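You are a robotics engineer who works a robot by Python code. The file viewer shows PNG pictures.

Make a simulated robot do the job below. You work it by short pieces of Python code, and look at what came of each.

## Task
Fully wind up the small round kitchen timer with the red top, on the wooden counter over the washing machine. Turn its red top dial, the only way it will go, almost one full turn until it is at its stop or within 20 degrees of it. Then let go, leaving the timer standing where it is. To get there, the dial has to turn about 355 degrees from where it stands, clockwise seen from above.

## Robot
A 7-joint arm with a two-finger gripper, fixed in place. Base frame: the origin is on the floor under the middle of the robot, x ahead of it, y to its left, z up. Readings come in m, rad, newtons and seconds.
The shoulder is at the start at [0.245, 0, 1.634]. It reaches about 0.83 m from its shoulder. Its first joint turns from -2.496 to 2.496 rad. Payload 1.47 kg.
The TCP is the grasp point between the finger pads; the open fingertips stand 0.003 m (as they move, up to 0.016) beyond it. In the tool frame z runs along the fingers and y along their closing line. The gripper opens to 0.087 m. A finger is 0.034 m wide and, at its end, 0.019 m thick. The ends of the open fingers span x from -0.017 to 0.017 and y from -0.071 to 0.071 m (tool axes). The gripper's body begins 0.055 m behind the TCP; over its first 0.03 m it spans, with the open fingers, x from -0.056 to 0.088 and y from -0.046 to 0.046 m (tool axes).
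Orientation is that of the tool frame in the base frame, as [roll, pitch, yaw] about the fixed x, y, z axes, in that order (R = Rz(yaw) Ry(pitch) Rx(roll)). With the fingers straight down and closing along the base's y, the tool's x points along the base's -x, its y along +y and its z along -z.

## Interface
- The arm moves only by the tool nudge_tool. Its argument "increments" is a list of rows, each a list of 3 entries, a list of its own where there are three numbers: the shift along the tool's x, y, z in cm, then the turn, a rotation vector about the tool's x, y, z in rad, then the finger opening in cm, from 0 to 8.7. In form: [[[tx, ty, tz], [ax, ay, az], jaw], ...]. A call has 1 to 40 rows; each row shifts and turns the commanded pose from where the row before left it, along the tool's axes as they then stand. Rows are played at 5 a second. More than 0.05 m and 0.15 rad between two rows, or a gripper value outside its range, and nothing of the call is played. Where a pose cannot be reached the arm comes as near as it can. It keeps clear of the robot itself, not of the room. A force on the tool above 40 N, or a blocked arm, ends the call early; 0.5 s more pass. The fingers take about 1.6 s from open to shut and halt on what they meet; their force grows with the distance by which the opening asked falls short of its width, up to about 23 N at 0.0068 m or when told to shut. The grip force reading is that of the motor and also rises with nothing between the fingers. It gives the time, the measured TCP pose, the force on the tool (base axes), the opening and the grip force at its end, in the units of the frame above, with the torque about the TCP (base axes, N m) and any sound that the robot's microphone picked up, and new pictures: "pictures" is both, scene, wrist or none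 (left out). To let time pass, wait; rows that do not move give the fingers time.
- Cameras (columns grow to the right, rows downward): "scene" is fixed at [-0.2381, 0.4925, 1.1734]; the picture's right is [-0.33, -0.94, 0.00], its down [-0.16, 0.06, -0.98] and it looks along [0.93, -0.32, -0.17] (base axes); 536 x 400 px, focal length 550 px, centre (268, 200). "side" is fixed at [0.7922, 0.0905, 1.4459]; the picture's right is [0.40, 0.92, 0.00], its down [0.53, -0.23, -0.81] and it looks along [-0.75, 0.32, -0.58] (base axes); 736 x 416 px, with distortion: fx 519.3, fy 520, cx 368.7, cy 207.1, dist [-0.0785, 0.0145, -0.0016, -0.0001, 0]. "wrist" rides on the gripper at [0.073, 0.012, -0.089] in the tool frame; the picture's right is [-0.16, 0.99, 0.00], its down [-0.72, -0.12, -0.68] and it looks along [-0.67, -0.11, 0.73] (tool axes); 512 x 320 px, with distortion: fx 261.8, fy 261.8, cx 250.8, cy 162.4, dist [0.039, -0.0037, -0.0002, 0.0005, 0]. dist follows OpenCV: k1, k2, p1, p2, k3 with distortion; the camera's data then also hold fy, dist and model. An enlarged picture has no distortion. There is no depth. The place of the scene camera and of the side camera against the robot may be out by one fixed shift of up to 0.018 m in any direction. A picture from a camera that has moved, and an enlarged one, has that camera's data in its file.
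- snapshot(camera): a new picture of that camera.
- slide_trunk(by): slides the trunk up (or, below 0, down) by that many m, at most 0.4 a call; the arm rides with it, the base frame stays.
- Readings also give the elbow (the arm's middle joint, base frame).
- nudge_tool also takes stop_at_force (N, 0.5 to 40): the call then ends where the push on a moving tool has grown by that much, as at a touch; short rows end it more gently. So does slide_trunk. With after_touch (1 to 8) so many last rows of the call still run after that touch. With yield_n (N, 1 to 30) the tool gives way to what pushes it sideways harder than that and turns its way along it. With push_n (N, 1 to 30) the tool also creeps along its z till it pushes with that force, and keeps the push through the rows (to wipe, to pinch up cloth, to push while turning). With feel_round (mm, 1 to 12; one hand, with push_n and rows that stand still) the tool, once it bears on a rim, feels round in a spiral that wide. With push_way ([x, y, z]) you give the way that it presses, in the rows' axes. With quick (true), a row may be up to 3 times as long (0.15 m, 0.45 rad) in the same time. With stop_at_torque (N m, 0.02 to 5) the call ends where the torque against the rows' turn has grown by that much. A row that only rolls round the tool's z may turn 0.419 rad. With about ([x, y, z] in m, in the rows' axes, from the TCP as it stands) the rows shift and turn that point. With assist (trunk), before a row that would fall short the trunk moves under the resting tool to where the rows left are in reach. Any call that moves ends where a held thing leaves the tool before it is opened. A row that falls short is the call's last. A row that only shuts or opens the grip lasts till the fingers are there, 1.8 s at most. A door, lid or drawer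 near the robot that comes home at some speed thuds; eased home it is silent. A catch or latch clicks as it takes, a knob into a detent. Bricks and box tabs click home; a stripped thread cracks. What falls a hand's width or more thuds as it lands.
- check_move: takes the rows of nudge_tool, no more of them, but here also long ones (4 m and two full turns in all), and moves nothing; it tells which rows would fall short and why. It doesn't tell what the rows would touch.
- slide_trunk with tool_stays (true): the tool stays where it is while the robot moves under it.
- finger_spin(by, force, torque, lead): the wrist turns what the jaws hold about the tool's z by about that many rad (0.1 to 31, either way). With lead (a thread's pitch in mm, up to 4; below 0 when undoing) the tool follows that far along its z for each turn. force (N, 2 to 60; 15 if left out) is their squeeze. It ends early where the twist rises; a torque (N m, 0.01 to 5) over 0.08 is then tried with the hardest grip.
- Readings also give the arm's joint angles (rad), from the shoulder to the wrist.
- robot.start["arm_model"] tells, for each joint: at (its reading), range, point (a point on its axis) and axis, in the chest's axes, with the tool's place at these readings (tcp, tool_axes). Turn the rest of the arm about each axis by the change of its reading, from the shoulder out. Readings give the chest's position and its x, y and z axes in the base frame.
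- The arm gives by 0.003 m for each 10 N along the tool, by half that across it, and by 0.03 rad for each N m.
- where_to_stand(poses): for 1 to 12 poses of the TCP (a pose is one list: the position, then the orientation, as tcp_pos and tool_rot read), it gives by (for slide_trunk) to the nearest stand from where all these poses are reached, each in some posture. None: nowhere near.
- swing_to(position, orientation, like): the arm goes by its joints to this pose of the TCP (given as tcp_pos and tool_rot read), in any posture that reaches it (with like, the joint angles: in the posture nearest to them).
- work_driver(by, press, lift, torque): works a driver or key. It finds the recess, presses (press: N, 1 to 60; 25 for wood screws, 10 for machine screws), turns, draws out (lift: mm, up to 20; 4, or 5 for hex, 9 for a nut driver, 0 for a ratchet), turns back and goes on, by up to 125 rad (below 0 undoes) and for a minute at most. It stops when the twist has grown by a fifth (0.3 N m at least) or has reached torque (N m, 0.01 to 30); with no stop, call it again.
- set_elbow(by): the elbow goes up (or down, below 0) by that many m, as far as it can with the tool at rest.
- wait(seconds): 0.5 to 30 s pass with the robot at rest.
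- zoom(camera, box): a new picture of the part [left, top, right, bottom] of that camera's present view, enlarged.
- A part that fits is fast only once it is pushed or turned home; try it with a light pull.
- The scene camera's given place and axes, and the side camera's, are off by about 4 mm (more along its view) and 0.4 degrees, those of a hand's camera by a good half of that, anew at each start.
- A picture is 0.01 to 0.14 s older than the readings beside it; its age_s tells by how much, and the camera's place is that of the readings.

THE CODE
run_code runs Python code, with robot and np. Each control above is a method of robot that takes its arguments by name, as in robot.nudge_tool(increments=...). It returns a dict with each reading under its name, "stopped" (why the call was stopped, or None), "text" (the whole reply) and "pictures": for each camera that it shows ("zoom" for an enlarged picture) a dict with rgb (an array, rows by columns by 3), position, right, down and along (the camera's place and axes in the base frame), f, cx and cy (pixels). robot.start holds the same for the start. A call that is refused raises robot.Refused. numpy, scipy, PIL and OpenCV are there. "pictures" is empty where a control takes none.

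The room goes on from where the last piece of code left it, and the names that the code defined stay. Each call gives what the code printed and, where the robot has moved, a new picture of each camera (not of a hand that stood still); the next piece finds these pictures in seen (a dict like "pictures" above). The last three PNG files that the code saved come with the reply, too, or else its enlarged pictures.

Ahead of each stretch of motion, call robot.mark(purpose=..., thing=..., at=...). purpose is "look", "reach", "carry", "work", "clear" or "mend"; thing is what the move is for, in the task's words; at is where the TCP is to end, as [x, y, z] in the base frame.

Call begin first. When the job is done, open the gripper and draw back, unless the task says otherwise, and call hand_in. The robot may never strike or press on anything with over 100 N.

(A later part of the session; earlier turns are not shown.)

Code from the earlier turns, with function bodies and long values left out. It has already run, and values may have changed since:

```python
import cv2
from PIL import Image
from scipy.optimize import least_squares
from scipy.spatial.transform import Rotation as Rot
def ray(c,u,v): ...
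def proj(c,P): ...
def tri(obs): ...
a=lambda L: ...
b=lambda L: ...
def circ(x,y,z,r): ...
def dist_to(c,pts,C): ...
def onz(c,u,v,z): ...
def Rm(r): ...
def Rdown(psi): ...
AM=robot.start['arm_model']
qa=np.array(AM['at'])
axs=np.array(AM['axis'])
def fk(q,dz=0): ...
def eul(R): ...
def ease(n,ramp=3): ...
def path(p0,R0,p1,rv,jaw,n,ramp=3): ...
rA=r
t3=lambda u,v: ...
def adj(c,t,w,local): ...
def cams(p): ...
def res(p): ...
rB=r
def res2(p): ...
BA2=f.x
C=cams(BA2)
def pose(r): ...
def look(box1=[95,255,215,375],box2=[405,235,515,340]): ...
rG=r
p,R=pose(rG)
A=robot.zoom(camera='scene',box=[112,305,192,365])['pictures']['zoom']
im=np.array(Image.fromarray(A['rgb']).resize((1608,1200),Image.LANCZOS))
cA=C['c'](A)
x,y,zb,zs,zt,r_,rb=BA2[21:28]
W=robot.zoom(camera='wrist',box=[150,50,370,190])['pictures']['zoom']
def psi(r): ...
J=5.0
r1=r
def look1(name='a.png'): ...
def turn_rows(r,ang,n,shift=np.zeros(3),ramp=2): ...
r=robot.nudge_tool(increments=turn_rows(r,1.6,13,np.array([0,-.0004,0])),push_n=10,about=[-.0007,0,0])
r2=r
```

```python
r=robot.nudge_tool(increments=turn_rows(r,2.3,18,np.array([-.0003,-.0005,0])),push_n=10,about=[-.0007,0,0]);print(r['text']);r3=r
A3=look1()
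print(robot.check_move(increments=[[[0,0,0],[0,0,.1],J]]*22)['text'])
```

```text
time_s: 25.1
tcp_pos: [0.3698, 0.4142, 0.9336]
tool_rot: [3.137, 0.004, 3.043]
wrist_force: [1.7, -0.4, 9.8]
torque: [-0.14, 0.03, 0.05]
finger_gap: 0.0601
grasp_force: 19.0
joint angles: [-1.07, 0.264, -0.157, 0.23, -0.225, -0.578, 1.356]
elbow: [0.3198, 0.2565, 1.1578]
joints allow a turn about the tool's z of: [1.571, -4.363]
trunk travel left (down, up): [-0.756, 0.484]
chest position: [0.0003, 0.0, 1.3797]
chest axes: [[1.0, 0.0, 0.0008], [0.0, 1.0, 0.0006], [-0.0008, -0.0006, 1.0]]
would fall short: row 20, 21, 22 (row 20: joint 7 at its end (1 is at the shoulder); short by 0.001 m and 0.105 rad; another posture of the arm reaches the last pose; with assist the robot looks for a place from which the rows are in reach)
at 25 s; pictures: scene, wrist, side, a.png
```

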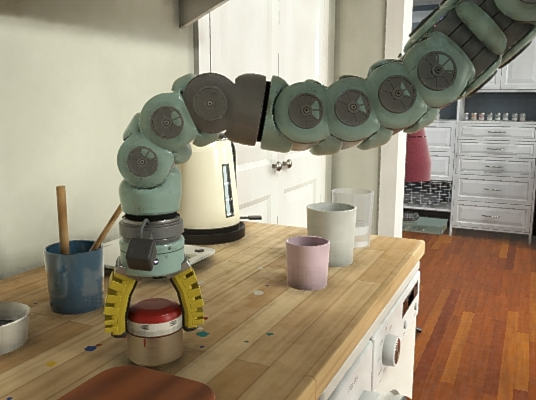

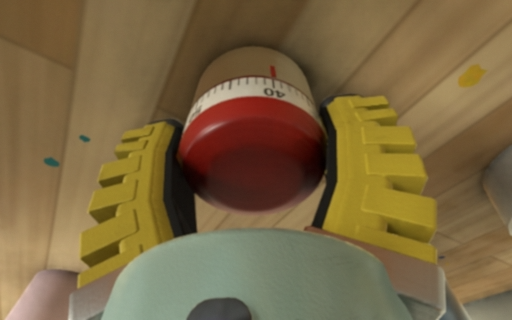

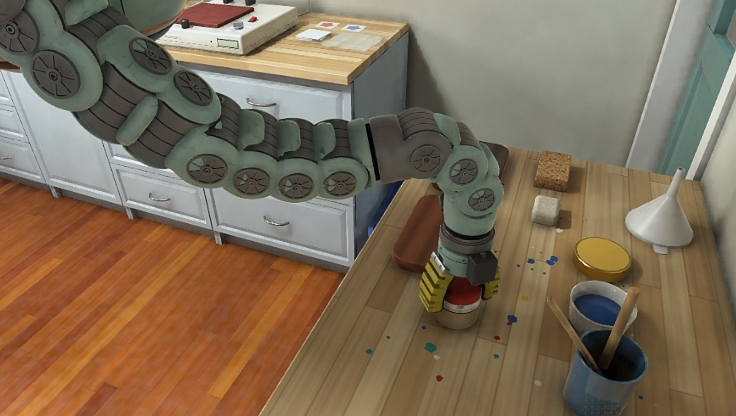

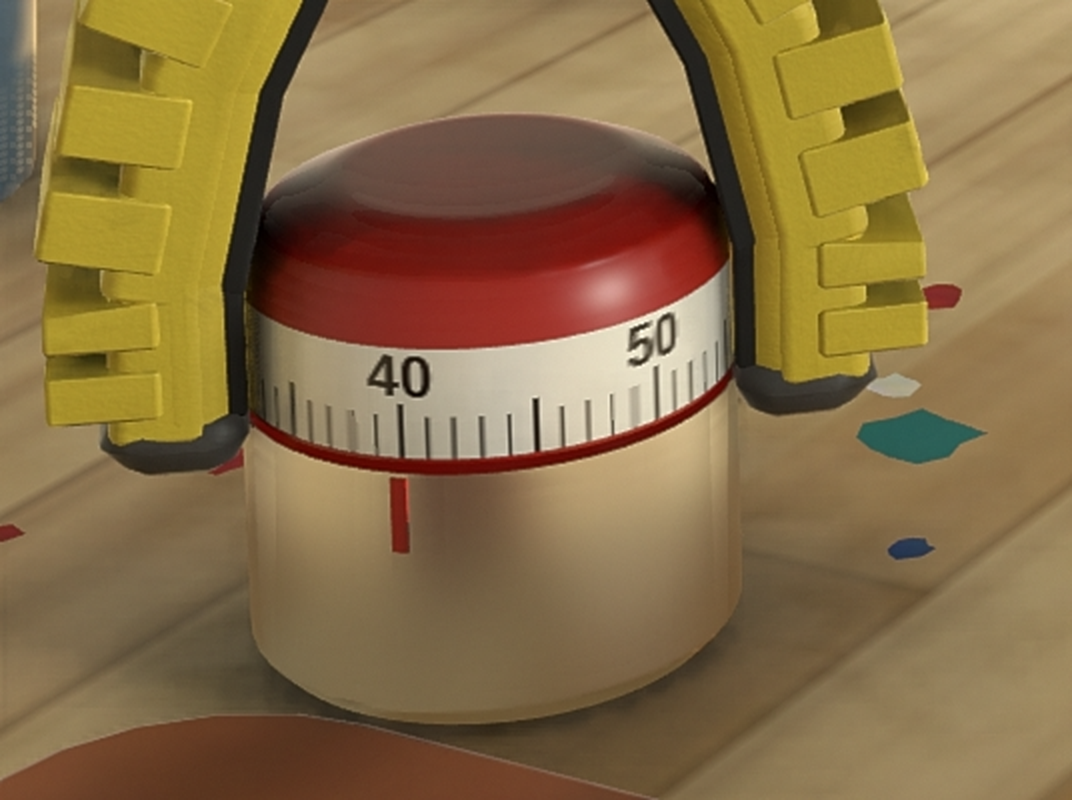

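```python
data=[robot.start,rA,rB,rG,r1,r2,r3]
# axes at the zero posture
def axes0():
    R=np.eye(3);out=[]
    for i in range(7):
        out.append(R@axs[i]);R=R@Rot.from_rotvec(-axs[i]*qa[i]).as_matrix()
    return np.array(out),R@np.array(AM['tool_axes']).T
A0,RT0=axes0();print(A0.round(2))
ns=[1,3,2,4,1,3,1]
def fk2(q,L):
    R=np.eye(3);p=np.array([.245,0,.085]);P=[p.copy()]
    for i in range(7):
        for k in range(ns[i]):
            R=R@Rot.from_rotvec(A0[i]/ns[i]*q[i]).as_matrix()
            l=L[i] if k==ns[i]-1 else L[7+i]
            p=p+R@[0,0,-l];P.append(p.copy())
    return p,R@RT0,np.array(P)
L0=np.array([.11,.055,.055,.05,.05,.05,.12,0,.06,.055,.05,0,.045,0])
ff=least_squares(lambda L:np.r_[np.concatenate([fk2(d['joint angles'],L)[0]+d['chest position']-np.array(d['tcp_pos']) for d in data])/.001,(L-L0)/.02],L0)
L=ff.x;print(L,np.abs(ff.fun[:21]).max())
p,R=pose(r3);q=np.array(r3['joint angles']);chp=np.array(r3['chest position'])
for q3 in(-.157,-.25,-.35,-.45,-.55,-.62):
    def rs(x):
        pp,RR,_=fk2(np.insert(x,2,q3),L);return np.r_[(pp+chp-p)*5,Rot.from_matrix(RR@R.T).as_rotvec()]
    g=least_squares(rs,np.delete(q,2));q=np.insert(g.x,2,q3);P=fk2(q,L)[2]+chp
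    print(q.round(3),round(np.linalg.norm(g.fun),4),P[[5,8,11]].round(3).tolist())
```

```text
[[ 0.  0. -1.]
 [-0. -3.  0.]
 [-2. -0. -0.]
 [ 0. -4.  0.]
 [ 0. -0. -1.]
 [ 0. -3.  0.]
 [ 0. -0. -1.]]
[0.106  0.044  0.044  0.0479 0.0479 0.044  0.1137 0.     0.0507 0.05   0.0479 0.     0.0447 0.    ] 1.9535614311781968
[-1.068  0.265 -0.157  0.229 -0.224 -0.576  1.357] 0.0 [[0.289, 0.096, 1.201], [0.308, 0.215, 1.134], [0.349, 0.351, 1.147]]
[-0.931  0.267 -0.25   0.207 -0.345 -0.561  1.362] 0.0 [[0.298, 0.092, 1.202], [0.31, 0.215, 1.141], [0.35, 0.352, 1.148]]
[-0.764  0.277 -0.35   0.164 -0.453 -0.535  1.399] 0.0 [[0.311, 0.087, 1.205], [0.317, 0.215, 1.152], [0.352, 0.353, 1.151]]
[-0.557  0.334 -0.45   0.05  -0.445 -0.469  1.547] 0.0 [[0.338, 0.084, 1.223], [0.346, 0.217, 1.183], [0.362, 0.357, 1.157]]
[-0.373  0.333 -0.55   0.013 -0.53  -0.443  1.614] 0.0564 [[0.348, 0.068, 1.224], [0.353, 0.204, 1.191], [0.361, 0.344, 1.162]]
[-0.233  0.29  -0.62   0.017 -0.686 -0.449  1.606] 0.1037 [[0.343, 0.053, 1.213], [0.348, 0.19, 1.186], [0.357, 0.331, 1.163]]
at 25 s; pictures: none, as the robot has not moved
```

```python
r=robot.nudge_tool(increments=turn_rows(r3,1.45,12),push_n=10,about=[-.0007,0,0]);print(r['text']);r4=r
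A4=look1()
W=robot.zoom(camera='wrist',box=[150,40,370,180])['pictures']['zoom']
Image.fromarray(W['rgb']).resize((1024,640),Image.LANCZOS).save('b.png')
```

```text
time_s: 27.8
tcp_pos: [0.3699, 0.4144, 0.9331]
tool_rot: [3.139, -0.001, 1.595]
wrist_force: [-0.9, -1.9, 9.4]
torque: [-0.05, 0.05, 0.03]
finger_gap: 0.0601
grasp_force: 18.4
joint angles: [-1.035, 0.267, -0.18, 0.223, -0.253, -0.572, 2.805]
elbow: [0.3208, 0.2586, 1.16]
joints allow a turn about the tool's z of: [0.175, -5.934]
trunk travel left (down, up): [-0.756, 0.484]
chest position: [0.0003, -0.0001, 1.3797]
chest axes: [[1.0, 0.0, 0.0007], [0.0, 1.0, 0.0004], [-0.0007, -0.0004, 1.0]]
at 28 s; pictures: scene, wrist, side, a.png, b.png
```

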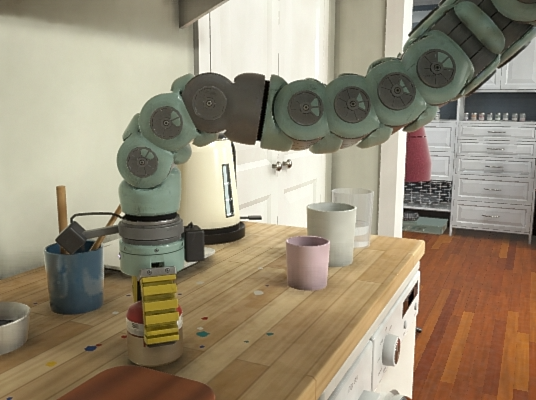

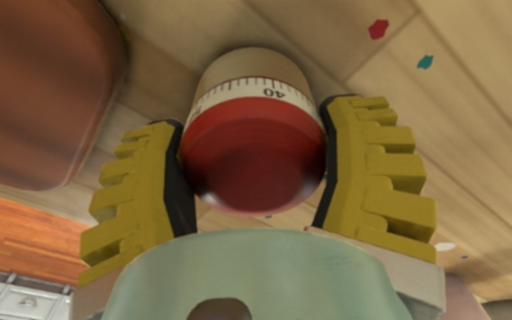

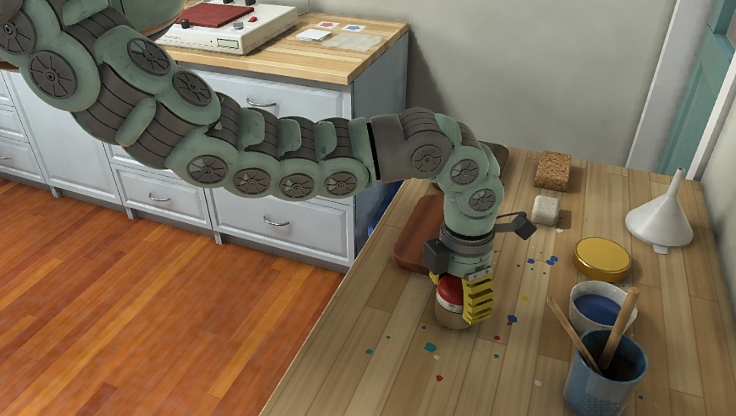

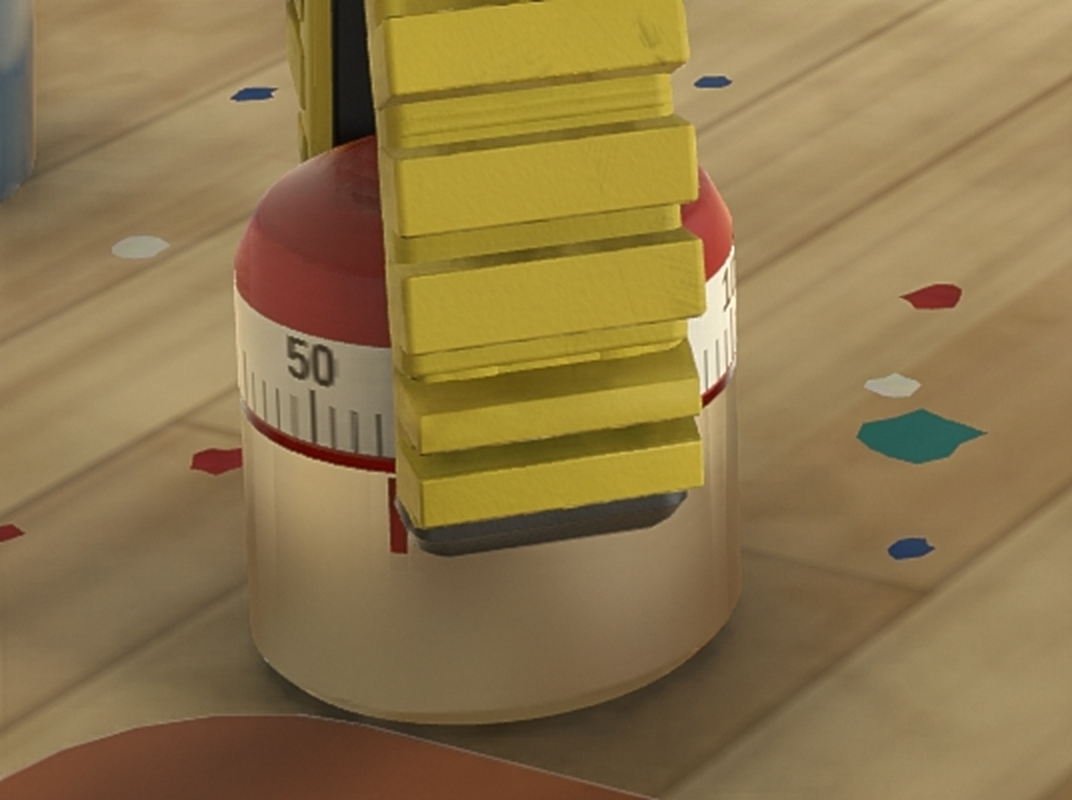

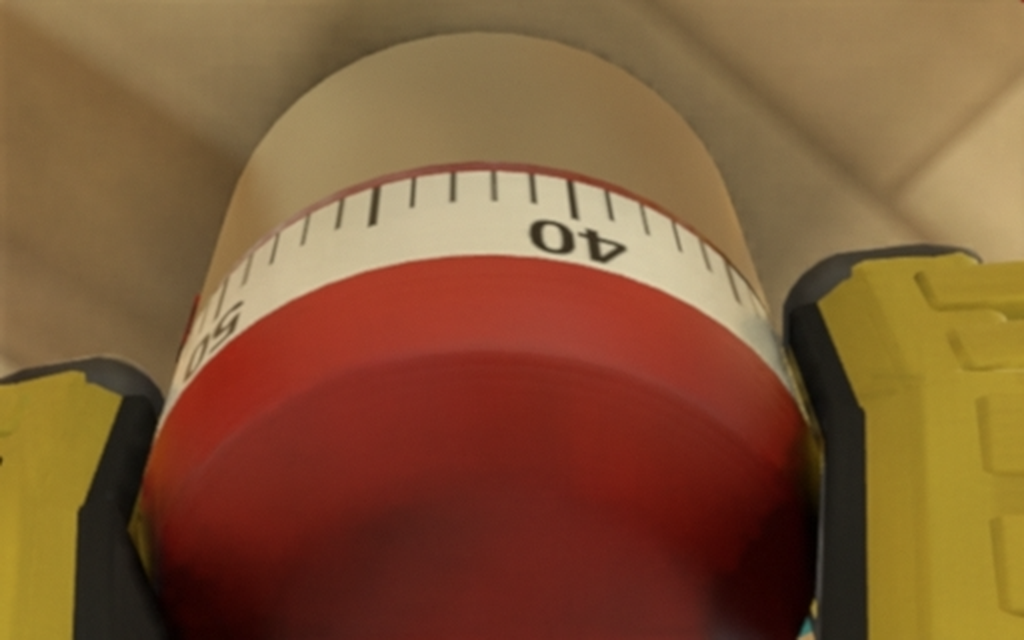

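```python
robot.mark(purpose='reach',thing="the kitchen timer's red top dial",at=[.37,.4132,.938])
p,R=pose(r4)
rows=[[[0,0,-.2],[0,0,0],7.5],[[0,0,0],[0,0,0],7.5],[[0,0,0],[0,0,0],7.5],[[0,0,0],[0,0,0],7.5]]
r=robot.nudge_tool(increments=rows);print(r['text'])
if r['finger_gap']>.068:
    p,R=pose(r)
    r=robot.nudge_tool(increments=path(p,R,np.array([.37,.4132,.938]),[0,0,-.75],7.5,7,2));print(r['text'])
r5=r;A5=look1()
```

```text
time_s: 28.9
tcp_pos: [0.3686, 0.4123, 0.9325]
tool_rot: [3.141, 0.002, 1.588]
wrist_force: [0.3, -0.5, -0.3]
mean force: [0.13, 0.43, -0.05]
torque: [-0.01, 0.02, 0.05]
finger_gap: 0.0763
grasp_force: 2.0
joint angles: [-1.035, 0.267, -0.18, 0.22, -0.251, -0.571, 2.815]
elbow: [0.3208, 0.2586, 1.16]
joints allow a turn about the tool's z of: [0.175, -5.76]
trunk travel left (down, up): [-0.755, 0.485]
chest position: [-0.0001, -0.0003, 1.3797]
chest axes: [[1.0, 0.0, -0.0001], [0.0, 1.0, -0.0001], [0.0001, 0.0001, 1.0]]
time_s: 30.7
tcp_pos: [0.3703, 0.4128, 0.9368]
tool_rot: [3.14, 0.002, 2.339]
wrist_force: [0.4, 1.1, -0.1]
torque: [0.0, 0.01, 0.02]
finger_gap: 0.0763
grasp_force: 2.5
joint angles: [-1.025, 0.267, -0.187, 0.225, -0.264, -0.578, 2.056]
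elbow: [0.3182, 0.2583, 1.1581]
joints allow a turn about the tool's z of: [0.873, -5.061]
trunk travel left (down, up): [-0.755, 0.485]
chest position: [-0.0001, -0.0003, 1.3797]
chest axes: [[1.0, 0.0, 0.0], [0.0, 1.0, 0.0], [0.0, 0.0, 1.0]]
at 31 s; pictures: scene, wrist, side, a.png
```

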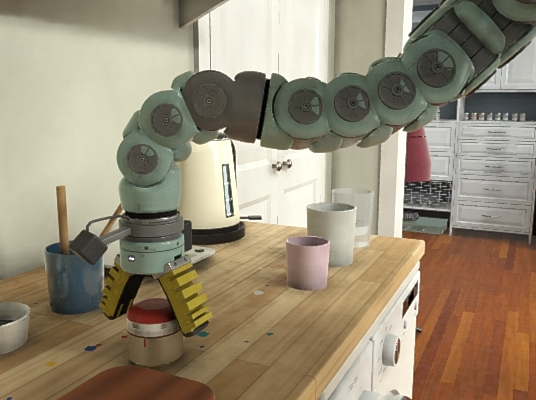

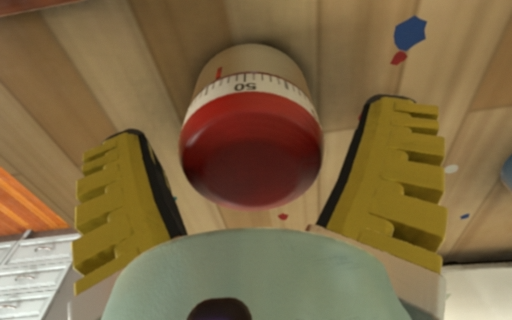

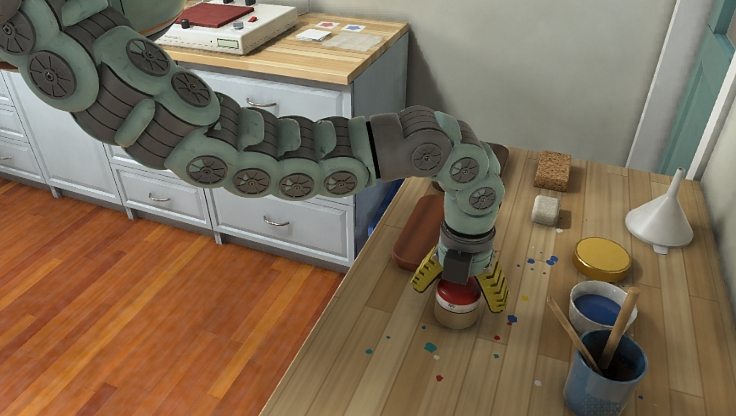

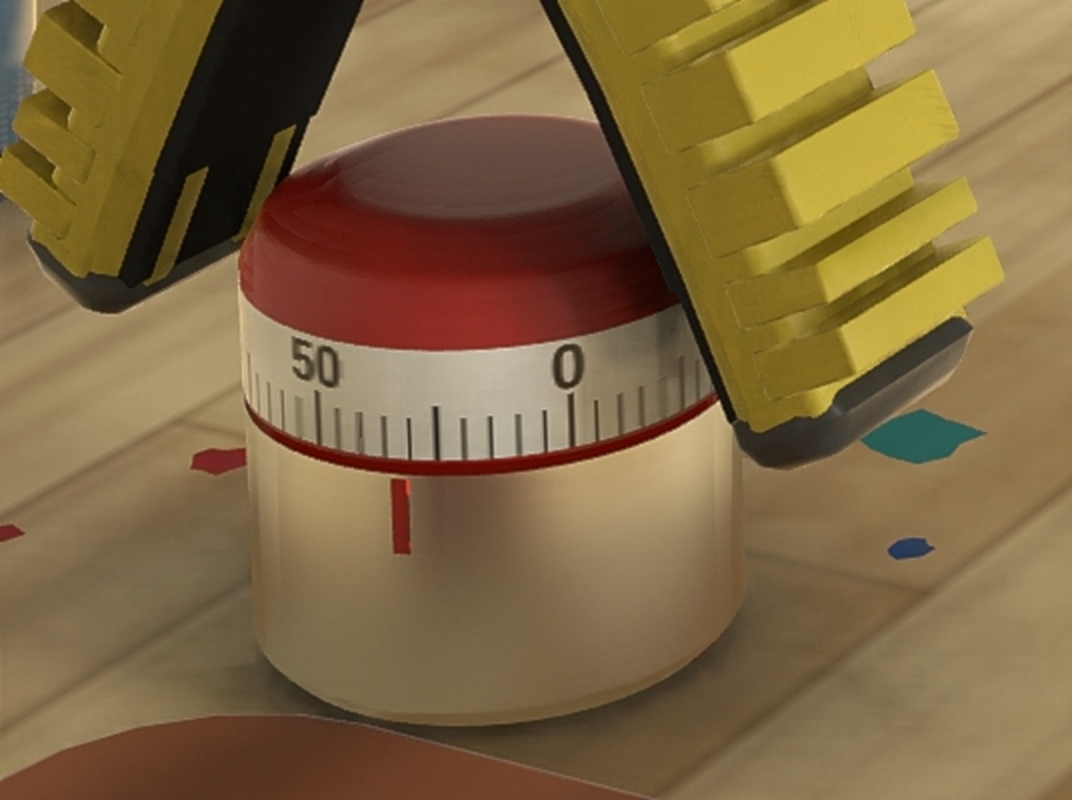

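```python
r=robot.nudge_tool(increments=[[[0,0,0],[0,0,0],J]]);print(r['finger_gap'],r['grasp_force'],r['wrist_force'])
robot.mark(purpose='work',thing="the kitchen timer's red top dial",at=[.3703,.4128,.936])
r=robot.nudge_tool(increments=[[[0,0,0],[0,0,0],J]]*4+[[[0,0,0],[0,0,a_],J] for a_ in(.06,.11,.12,.11,.08,.05,.03,.025)],push_n=10,stop_at_torque=.1);print(r['text']);r6=r
A6=look1()
W=robot.zoom(camera='wrist',box=[150,40,370,180])['pictures']['zoom']
Image.fromarray(W['rgb']).resize((1024,640),Image.LANCZOS).save('b.png')
```

```text
0.0596 18.0 [0.0, -0.9, -0.2]
time_s: 34.5
tcp_pos: [0.3708, 0.4128, 0.9352]
tool_rot: [-3.139, -0.008, 1.76]
wrist_force: [-2.5, -1.2, 9.4]
torque: [-0.02, 0.04, 0.05]
finger_gap: 0.0596
grasp_force: 17.9
joint angles: [-1.016, 0.265, -0.188, 0.225, -0.26, -0.574, 2.632]
elbow: [0.3193, 0.2582, 1.1596]
joints allow a turn about the tool's z of: [0.349, -5.76]
trunk travel left (down, up): [-0.755, 0.485]
chest position: [0.0, -0.0001, 1.3797]
chest axes: [[1.0, 0.0, 0.0002], [0.0, 1.0, 0.0004], [-0.0002, -0.0004, 1.0]]
at 34 s; pictures: scene, wrist, side, a.png, b.png
```

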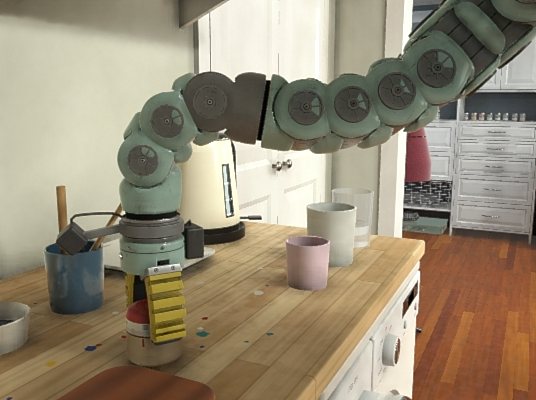

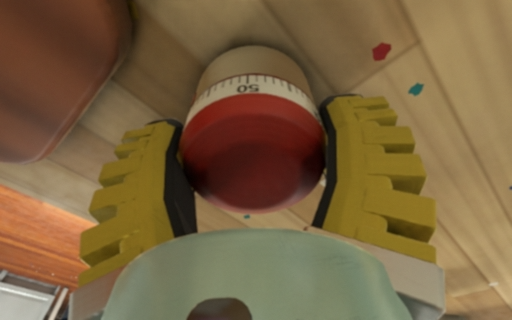

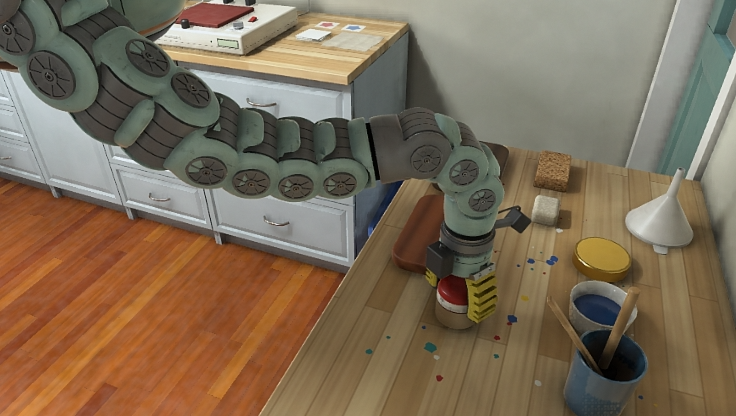

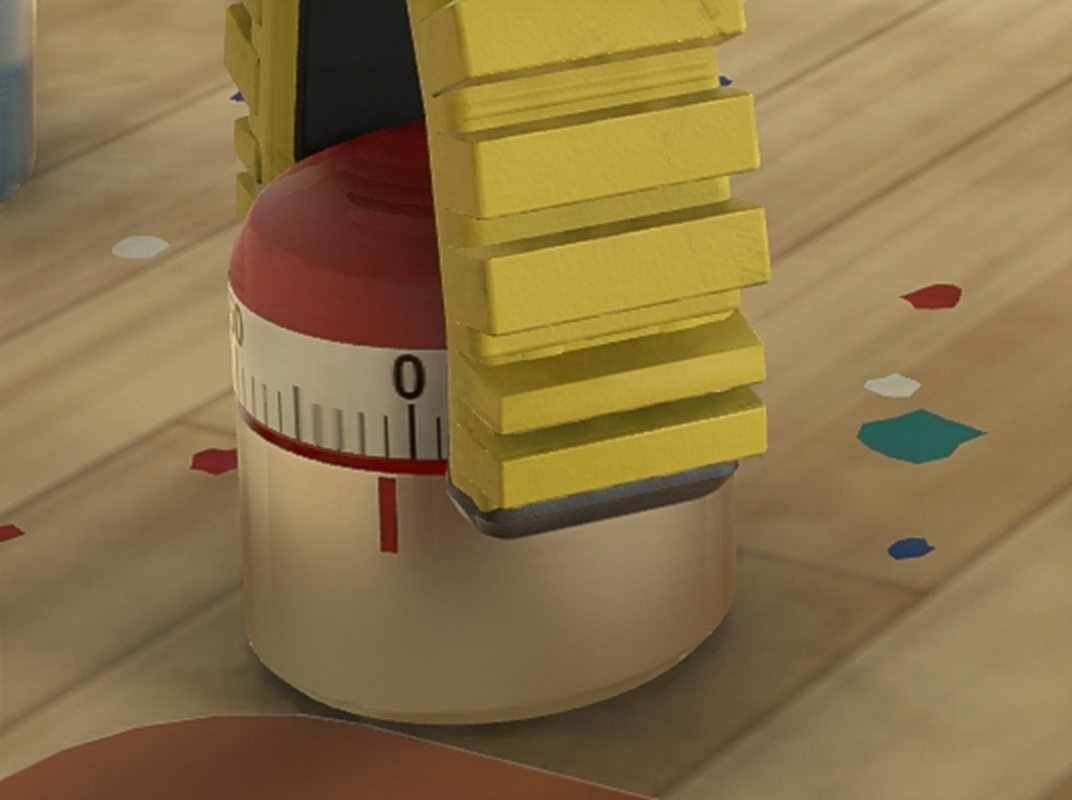

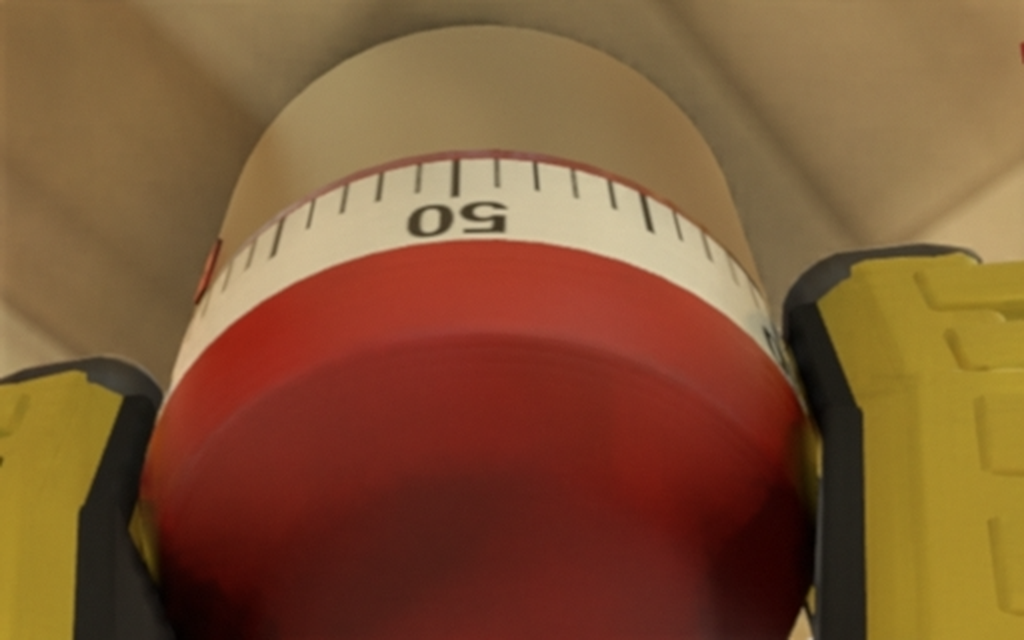

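```python
robot.mark(purpose='clear',thing="the kitchen timer",at=[.37,.413,1.075])
r=robot.nudge_tool(increments=[[[0,0,-.25],[0,0,0],8.7]]+[[[0,0,0],[0,0,0],8.7]]*3);print(r['finger_gap'],r['wrist_force'])
if r['finger_gap']>.072:
    r=robot.slide_trunk(by=.14);print(r['text'])
A7=look1()
```

```text
0.0868 [0.1, -0.3, 0.3]
time_s: 37.6
tcp_pos: [0.3711, 0.4121, 1.0726]
tool_rot: [3.141, 0.001, 1.755]
wrist_force: [0.4, -0.4, 0.1]
torque: [0.02, 0.01, 0.02]
finger_gap: 0.0868
grasp_force: 0.1
joint angles: [-0.997, 0.269, -0.201, 0.218, -0.278, -0.571, 2.641]
elbow: [0.3211, 0.2572, 1.2981]
trunk travel left (down, up): [-0.895, 0.345]
chest position: [0.0014, 0.0003, 1.5187]
chest axes: [[1.0, 0.0, 0.0], [0.0, 1.0, 0.0], [0.0, 0.0, 1.0]]
at 38 s; pictures: scene, wrist, side, a.png
```

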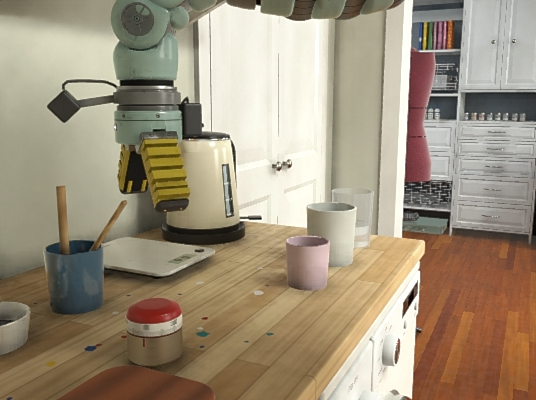

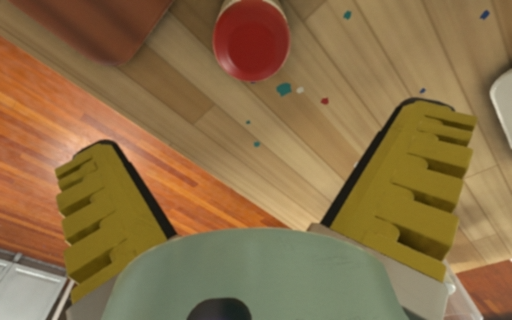

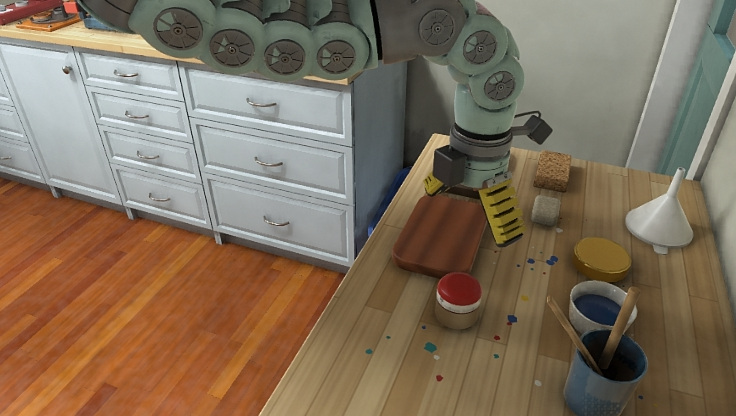

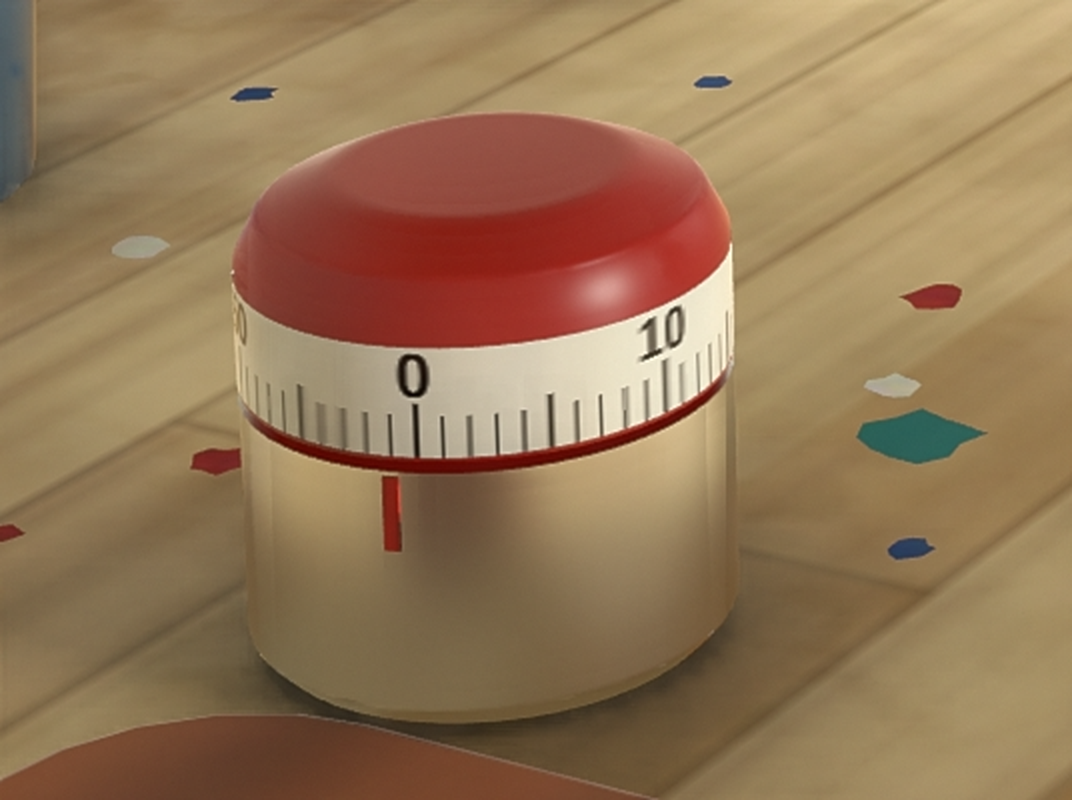

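Request:
hand_in()

```text
Handed in.
```

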